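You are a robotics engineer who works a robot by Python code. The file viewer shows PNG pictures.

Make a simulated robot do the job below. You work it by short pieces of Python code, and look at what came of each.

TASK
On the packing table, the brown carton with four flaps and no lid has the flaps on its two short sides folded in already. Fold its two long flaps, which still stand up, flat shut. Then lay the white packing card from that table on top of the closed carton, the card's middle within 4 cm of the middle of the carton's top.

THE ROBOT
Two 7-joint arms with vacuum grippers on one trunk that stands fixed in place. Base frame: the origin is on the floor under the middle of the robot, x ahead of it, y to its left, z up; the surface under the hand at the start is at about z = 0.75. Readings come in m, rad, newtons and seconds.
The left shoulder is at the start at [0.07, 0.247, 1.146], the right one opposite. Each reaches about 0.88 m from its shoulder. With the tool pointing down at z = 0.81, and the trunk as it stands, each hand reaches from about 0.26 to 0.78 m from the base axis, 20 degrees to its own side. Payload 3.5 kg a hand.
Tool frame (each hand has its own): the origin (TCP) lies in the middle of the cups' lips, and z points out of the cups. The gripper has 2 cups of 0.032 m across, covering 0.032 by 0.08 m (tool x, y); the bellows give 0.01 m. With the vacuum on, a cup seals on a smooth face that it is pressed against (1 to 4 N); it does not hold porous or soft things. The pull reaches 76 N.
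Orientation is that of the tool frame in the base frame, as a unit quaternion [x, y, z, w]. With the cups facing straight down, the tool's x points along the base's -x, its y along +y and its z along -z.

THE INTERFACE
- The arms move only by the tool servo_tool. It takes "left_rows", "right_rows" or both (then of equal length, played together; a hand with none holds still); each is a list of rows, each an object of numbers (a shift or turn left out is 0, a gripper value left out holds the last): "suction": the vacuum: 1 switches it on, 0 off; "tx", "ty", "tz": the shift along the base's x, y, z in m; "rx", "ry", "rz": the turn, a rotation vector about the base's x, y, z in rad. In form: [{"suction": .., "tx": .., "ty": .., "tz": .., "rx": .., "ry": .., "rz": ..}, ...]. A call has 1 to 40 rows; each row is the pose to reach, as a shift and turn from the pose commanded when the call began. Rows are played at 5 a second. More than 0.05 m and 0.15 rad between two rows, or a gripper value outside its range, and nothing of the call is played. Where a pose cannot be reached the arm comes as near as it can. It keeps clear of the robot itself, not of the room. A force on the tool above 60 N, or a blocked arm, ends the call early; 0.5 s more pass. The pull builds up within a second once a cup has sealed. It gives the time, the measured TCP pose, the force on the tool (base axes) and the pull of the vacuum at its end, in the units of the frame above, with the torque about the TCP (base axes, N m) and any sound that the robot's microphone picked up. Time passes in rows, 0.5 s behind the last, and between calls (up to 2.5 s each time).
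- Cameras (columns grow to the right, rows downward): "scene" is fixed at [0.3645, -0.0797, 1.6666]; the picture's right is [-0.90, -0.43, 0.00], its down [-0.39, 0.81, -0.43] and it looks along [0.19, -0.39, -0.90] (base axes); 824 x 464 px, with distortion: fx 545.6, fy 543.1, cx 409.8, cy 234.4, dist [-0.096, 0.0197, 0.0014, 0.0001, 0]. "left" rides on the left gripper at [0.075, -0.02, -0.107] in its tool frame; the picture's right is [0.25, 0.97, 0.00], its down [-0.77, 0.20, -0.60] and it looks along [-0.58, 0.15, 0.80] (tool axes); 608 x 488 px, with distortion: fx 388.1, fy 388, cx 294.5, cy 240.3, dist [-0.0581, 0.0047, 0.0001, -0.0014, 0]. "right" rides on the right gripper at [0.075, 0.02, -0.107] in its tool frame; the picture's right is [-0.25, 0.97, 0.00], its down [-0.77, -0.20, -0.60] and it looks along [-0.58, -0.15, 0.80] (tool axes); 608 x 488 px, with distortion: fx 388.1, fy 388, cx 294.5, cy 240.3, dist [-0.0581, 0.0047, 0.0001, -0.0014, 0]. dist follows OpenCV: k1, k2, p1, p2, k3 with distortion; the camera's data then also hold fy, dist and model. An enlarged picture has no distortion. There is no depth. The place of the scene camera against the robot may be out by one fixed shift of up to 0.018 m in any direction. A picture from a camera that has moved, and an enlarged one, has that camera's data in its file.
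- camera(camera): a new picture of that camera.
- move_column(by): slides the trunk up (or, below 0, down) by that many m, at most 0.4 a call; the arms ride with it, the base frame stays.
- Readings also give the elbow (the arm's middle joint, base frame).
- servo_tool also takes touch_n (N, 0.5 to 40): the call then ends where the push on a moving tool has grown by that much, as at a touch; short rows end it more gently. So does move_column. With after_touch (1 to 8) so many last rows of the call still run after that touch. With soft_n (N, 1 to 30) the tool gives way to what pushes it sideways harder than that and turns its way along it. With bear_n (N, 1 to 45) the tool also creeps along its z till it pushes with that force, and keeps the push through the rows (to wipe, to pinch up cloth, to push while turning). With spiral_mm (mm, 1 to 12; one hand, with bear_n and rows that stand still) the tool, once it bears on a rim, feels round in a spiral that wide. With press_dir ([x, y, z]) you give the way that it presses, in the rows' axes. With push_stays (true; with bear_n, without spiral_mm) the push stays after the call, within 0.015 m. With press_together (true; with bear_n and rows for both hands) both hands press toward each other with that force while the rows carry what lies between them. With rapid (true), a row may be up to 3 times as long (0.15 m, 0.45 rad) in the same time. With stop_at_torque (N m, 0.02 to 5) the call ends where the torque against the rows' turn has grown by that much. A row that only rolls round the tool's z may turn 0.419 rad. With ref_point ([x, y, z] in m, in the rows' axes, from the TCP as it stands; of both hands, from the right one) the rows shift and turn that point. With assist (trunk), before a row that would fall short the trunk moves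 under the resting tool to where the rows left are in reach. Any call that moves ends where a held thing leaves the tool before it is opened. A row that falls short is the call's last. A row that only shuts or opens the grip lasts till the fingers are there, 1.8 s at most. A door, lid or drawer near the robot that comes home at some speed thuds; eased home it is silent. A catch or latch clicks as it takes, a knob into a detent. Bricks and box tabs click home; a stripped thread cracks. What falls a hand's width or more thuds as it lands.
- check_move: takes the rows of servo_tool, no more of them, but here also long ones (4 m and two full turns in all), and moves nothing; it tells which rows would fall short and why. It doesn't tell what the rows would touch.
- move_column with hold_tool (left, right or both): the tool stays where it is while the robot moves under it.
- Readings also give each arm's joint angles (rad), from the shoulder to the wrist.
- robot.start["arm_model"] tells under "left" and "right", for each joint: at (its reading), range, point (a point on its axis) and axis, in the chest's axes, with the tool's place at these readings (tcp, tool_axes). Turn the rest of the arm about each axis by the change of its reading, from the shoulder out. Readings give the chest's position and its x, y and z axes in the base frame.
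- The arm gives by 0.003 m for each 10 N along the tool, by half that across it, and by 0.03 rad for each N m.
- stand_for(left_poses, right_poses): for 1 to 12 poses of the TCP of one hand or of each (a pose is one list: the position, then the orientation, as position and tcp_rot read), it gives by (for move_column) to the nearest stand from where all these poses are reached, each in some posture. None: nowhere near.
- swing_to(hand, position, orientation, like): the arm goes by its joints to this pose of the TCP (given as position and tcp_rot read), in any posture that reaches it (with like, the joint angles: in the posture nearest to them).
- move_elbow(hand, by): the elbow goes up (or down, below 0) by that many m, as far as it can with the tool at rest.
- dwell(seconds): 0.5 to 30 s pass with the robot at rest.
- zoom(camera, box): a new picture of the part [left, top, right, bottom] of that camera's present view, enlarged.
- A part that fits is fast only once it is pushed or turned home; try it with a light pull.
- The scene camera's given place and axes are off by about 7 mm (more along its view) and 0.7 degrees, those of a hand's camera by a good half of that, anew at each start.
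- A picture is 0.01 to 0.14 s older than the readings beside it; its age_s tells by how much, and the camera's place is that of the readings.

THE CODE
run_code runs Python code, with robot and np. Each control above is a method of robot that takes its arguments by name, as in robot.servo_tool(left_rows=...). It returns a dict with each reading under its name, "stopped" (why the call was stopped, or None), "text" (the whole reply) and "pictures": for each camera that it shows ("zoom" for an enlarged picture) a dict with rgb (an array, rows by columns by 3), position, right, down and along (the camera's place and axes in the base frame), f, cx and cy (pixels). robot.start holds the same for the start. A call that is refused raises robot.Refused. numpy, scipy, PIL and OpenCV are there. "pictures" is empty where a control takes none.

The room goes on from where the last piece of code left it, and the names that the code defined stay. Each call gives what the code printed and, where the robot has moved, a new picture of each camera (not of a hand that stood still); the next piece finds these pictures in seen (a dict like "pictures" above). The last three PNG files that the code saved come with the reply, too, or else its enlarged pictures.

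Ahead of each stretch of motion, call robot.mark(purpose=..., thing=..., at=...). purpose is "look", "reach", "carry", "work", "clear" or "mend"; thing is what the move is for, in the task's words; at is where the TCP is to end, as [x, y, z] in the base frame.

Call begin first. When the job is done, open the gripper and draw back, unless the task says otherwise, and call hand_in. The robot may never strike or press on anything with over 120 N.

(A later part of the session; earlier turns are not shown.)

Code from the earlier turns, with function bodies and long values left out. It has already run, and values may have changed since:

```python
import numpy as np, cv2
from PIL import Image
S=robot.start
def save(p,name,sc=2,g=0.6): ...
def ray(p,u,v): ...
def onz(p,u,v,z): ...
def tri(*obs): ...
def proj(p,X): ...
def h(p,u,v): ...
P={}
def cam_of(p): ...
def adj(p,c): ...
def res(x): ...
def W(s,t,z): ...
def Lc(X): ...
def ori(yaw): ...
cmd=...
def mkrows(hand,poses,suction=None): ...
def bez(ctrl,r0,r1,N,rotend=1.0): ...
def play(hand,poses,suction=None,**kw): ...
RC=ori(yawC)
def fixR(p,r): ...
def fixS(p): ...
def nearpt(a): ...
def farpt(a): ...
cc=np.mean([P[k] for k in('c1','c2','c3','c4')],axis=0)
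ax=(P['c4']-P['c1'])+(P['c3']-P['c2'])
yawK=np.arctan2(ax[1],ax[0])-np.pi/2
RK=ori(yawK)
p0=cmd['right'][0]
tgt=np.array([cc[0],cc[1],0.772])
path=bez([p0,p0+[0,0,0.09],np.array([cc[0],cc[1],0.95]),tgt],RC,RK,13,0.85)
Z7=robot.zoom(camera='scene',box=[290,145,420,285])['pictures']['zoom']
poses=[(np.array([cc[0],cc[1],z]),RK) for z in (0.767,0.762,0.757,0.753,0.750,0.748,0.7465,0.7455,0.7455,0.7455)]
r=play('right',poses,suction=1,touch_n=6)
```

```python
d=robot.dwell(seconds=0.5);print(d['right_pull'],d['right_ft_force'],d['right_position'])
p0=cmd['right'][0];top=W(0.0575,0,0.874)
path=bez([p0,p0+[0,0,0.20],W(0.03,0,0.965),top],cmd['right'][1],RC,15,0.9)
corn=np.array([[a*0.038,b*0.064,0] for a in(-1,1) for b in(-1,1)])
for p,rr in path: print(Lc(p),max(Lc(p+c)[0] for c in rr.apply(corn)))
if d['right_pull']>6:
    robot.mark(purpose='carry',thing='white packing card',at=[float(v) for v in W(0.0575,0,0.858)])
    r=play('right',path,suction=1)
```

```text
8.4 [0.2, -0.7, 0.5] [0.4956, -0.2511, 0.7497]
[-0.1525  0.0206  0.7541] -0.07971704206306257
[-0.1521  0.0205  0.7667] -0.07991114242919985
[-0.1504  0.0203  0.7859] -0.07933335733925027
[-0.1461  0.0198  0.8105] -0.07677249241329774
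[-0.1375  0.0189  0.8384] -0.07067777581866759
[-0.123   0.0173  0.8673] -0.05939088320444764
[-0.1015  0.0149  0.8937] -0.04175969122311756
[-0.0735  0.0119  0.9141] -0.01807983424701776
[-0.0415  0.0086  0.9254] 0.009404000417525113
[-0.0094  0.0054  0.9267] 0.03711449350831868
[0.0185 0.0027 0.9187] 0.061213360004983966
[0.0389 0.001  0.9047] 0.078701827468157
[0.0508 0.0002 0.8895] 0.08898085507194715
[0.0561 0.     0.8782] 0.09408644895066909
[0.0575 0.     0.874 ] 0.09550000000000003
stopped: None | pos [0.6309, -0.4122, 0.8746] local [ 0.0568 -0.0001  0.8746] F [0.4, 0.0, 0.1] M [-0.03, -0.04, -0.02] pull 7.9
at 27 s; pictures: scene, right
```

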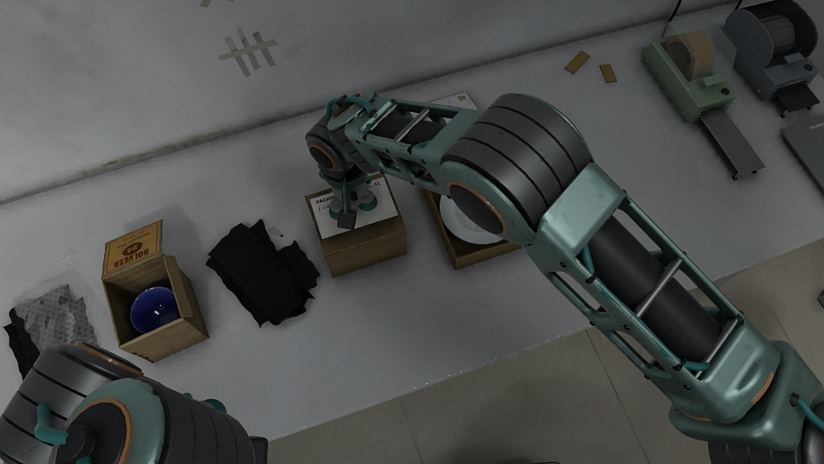

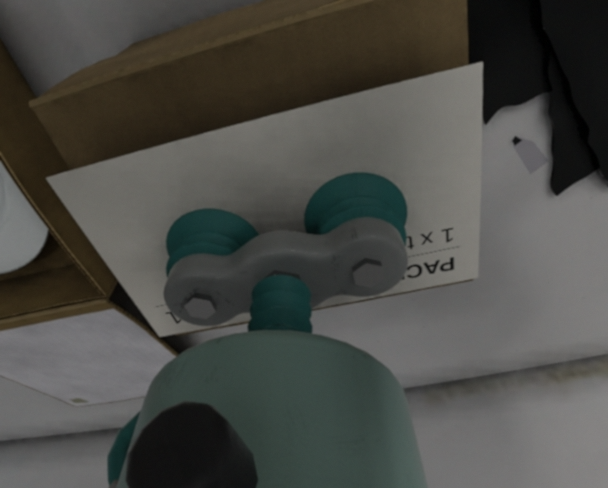

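```python
poses=[(W(0.0575,0,z),RC) for z in (0.870,0.866,0.863,0.861,0.8595,0.858,0.857,0.856,0.855)]
r=play('right',poses,suction=1,touch_n=2.5)
```

```text
stopped: stopped in row 9 (right hand): the force on the tool changed by as much as was asked; the commanded pose now lies on the row's line, as far along as the tool got | pos [0.6324, -0.4128, 0.8574] local [0.0583 0.0005 0.8574] F [-1.0, -0.5, 0.0] M [-0.04, -0.03, 0.02] pull 7.8
at 29 s; pictures: scene, right
```

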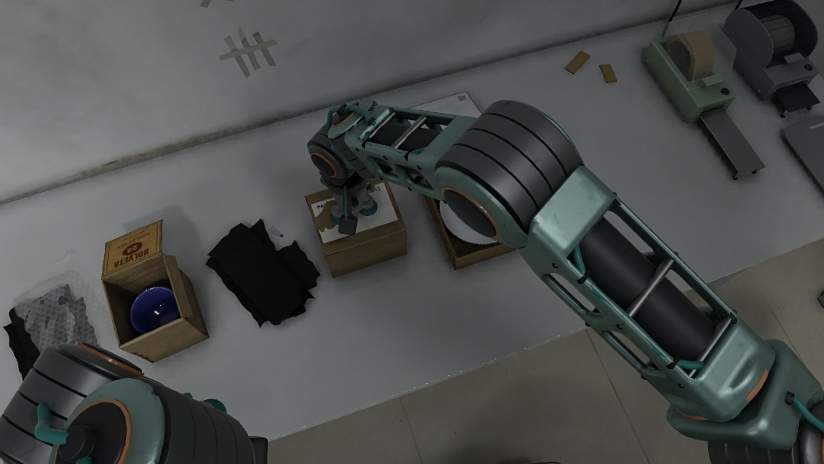

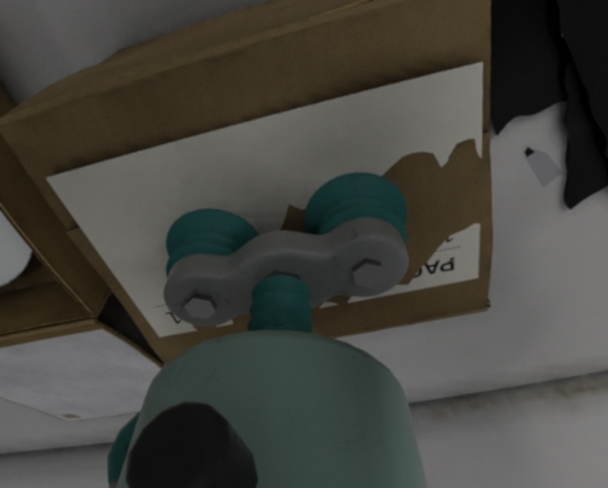

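```python
p0,rr=cmd['right'];end=W(0.0,-0.11,1.0)
robot.mark(purpose='clear',thing='white packing card',at=[float(v) for v in end])
r=play('right',[(p0,rr)]*2,suction=0)
if r['right_pull']<1:
    r=play('right',bez([p0,p0+[0,0,0.11],end],rr,rr,10),suction=0)
    Z8=robot.zoom(camera='scene',box=[290,145,420,285])['pictures']['zoom'];save(Z8,'a.png')
```

```text
stopped: None | pos [0.6325, -0.4129, 0.8573] local [0.0585 0.0005 0.8573] F [-0.8, 0.7, 0.5] M [0.03, 0.02, 0.03] pull 0.0
stopped: None | pos [0.5124, -0.4506, 0.9984] local [-0.0011 -0.1104  0.9984] F [-0.3, -0.8, -0.4] M [-0.01, -0.02, 0.01] pull 0.1
at 32 s; pictures: scene, right, a.png
```

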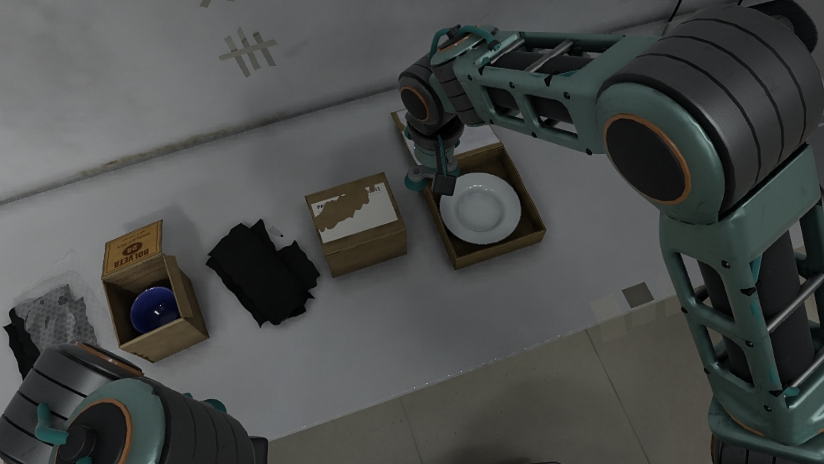

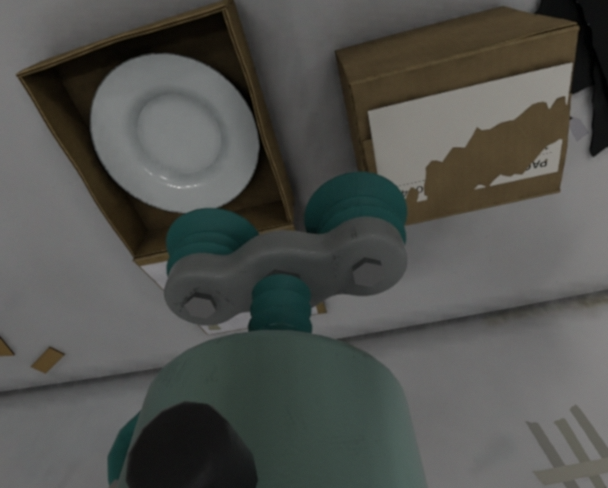

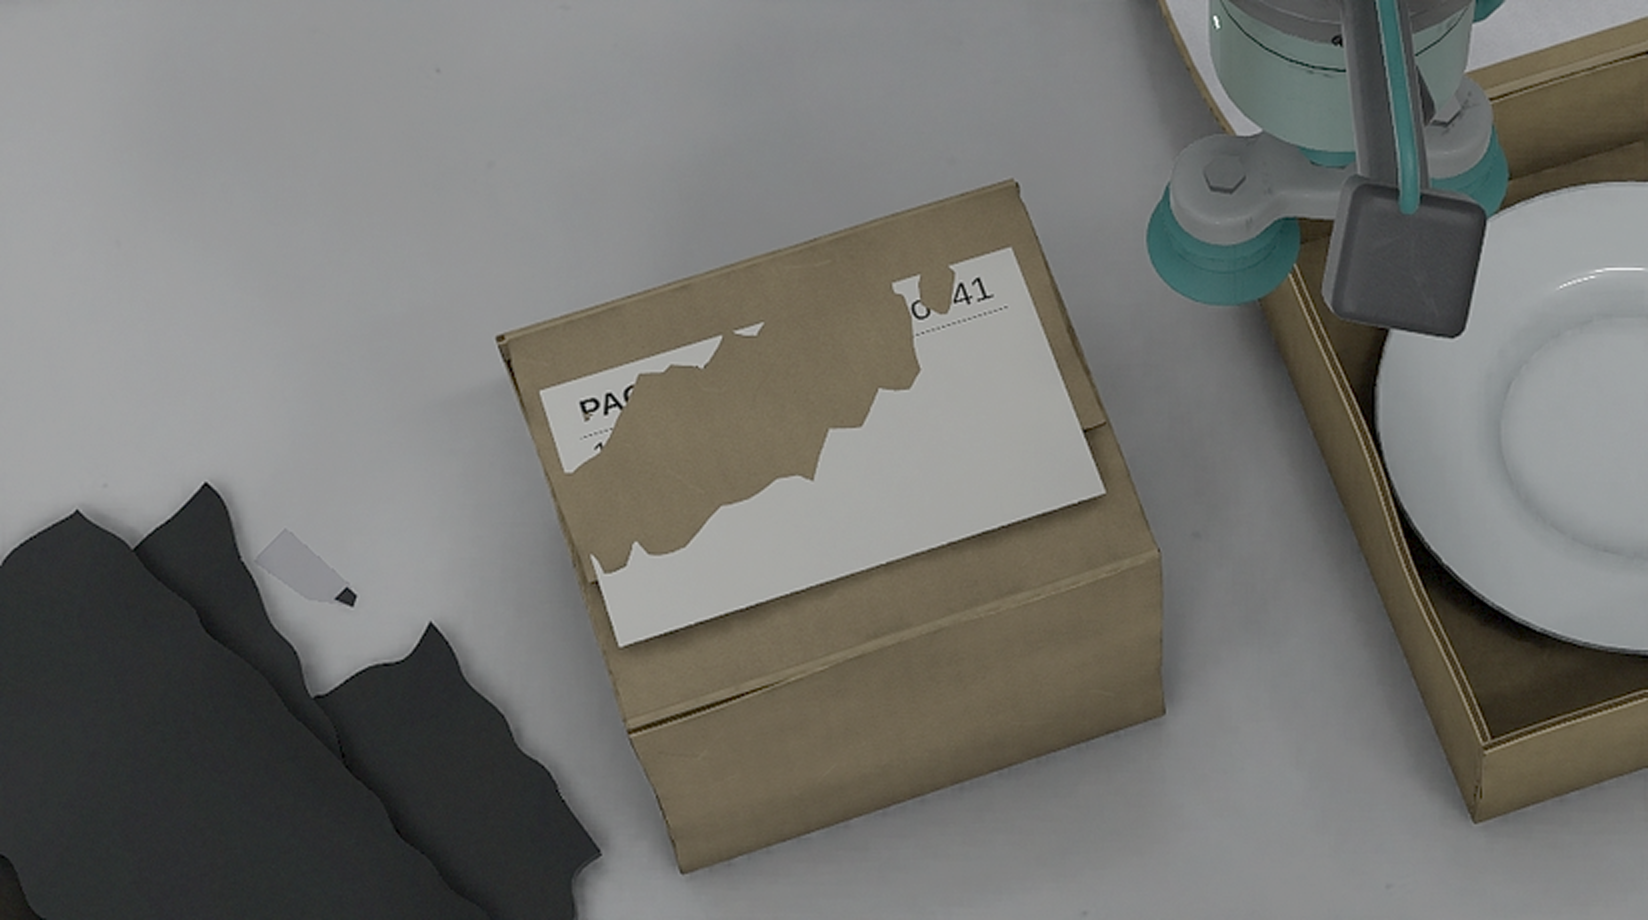

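```python
q=[onz(*h(fixS(Z8),*uv),0.857) for uv in((540,391),(1011,247),(1106,492),(619,647))]
print([Lc(x) for x in q],'card middle',Lc(np.mean(q,axis=0)))
b=[onz(*h(fixS(Z8),*uv),z) for uv,z in(((497,337),.856),((1017,180),.856),((1160,552),.852),((629,731),.852))]
print('top middle',Lc(np.mean(b,axis=0)))
pr=fixR(seen['right'],r)
for a_,b_ in(((1106,492),(368.5,111)),((619,647),(572,63)),((540,391),(558,171))):
    X,e=tri(h(fixS(Z8),*a_),(pr,*b_));print(Lc(X),e)
df=np.abs(seen['scene']['rgb'].astype(int)-S['pictures']['scene']['rgb'].astype(int)).clip(0,63)*4
Image.fromarray(df.astype(np.uint8)).save('d.png')
```

```text
[array([0.0958, 0.0654, 0.857 ]), array([ 0.0954, -0.0618,  0.857 ]), array([ 0.0192, -0.0615,  0.857 ]), array([0.0195, 0.066 , 0.857 ])] card middle [0.0575 0.002  0.857 ]
top middle [0.0577 0.0006 0.854 ]
[ 0.0232 -0.0629  0.8482] [0.00026826965381204396, 0.00026826965381193126]
[0.0222 0.0661 0.8515] [3.9333254482120236e-05, 3.9333254481919455e-05]
[0.0983 0.0654 0.8534] [0.0003335782797019208, 0.00033357827970193106]
at 32 s; pictures: d.png
```

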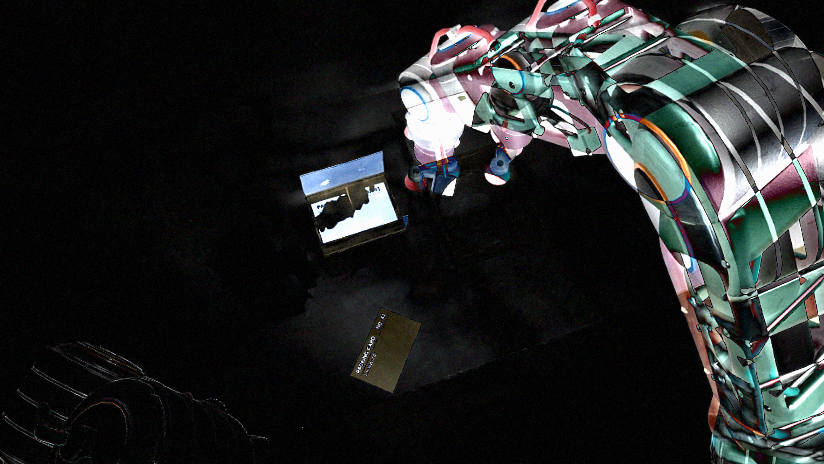

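Request:
hand_in()

```text
Handed in.
```

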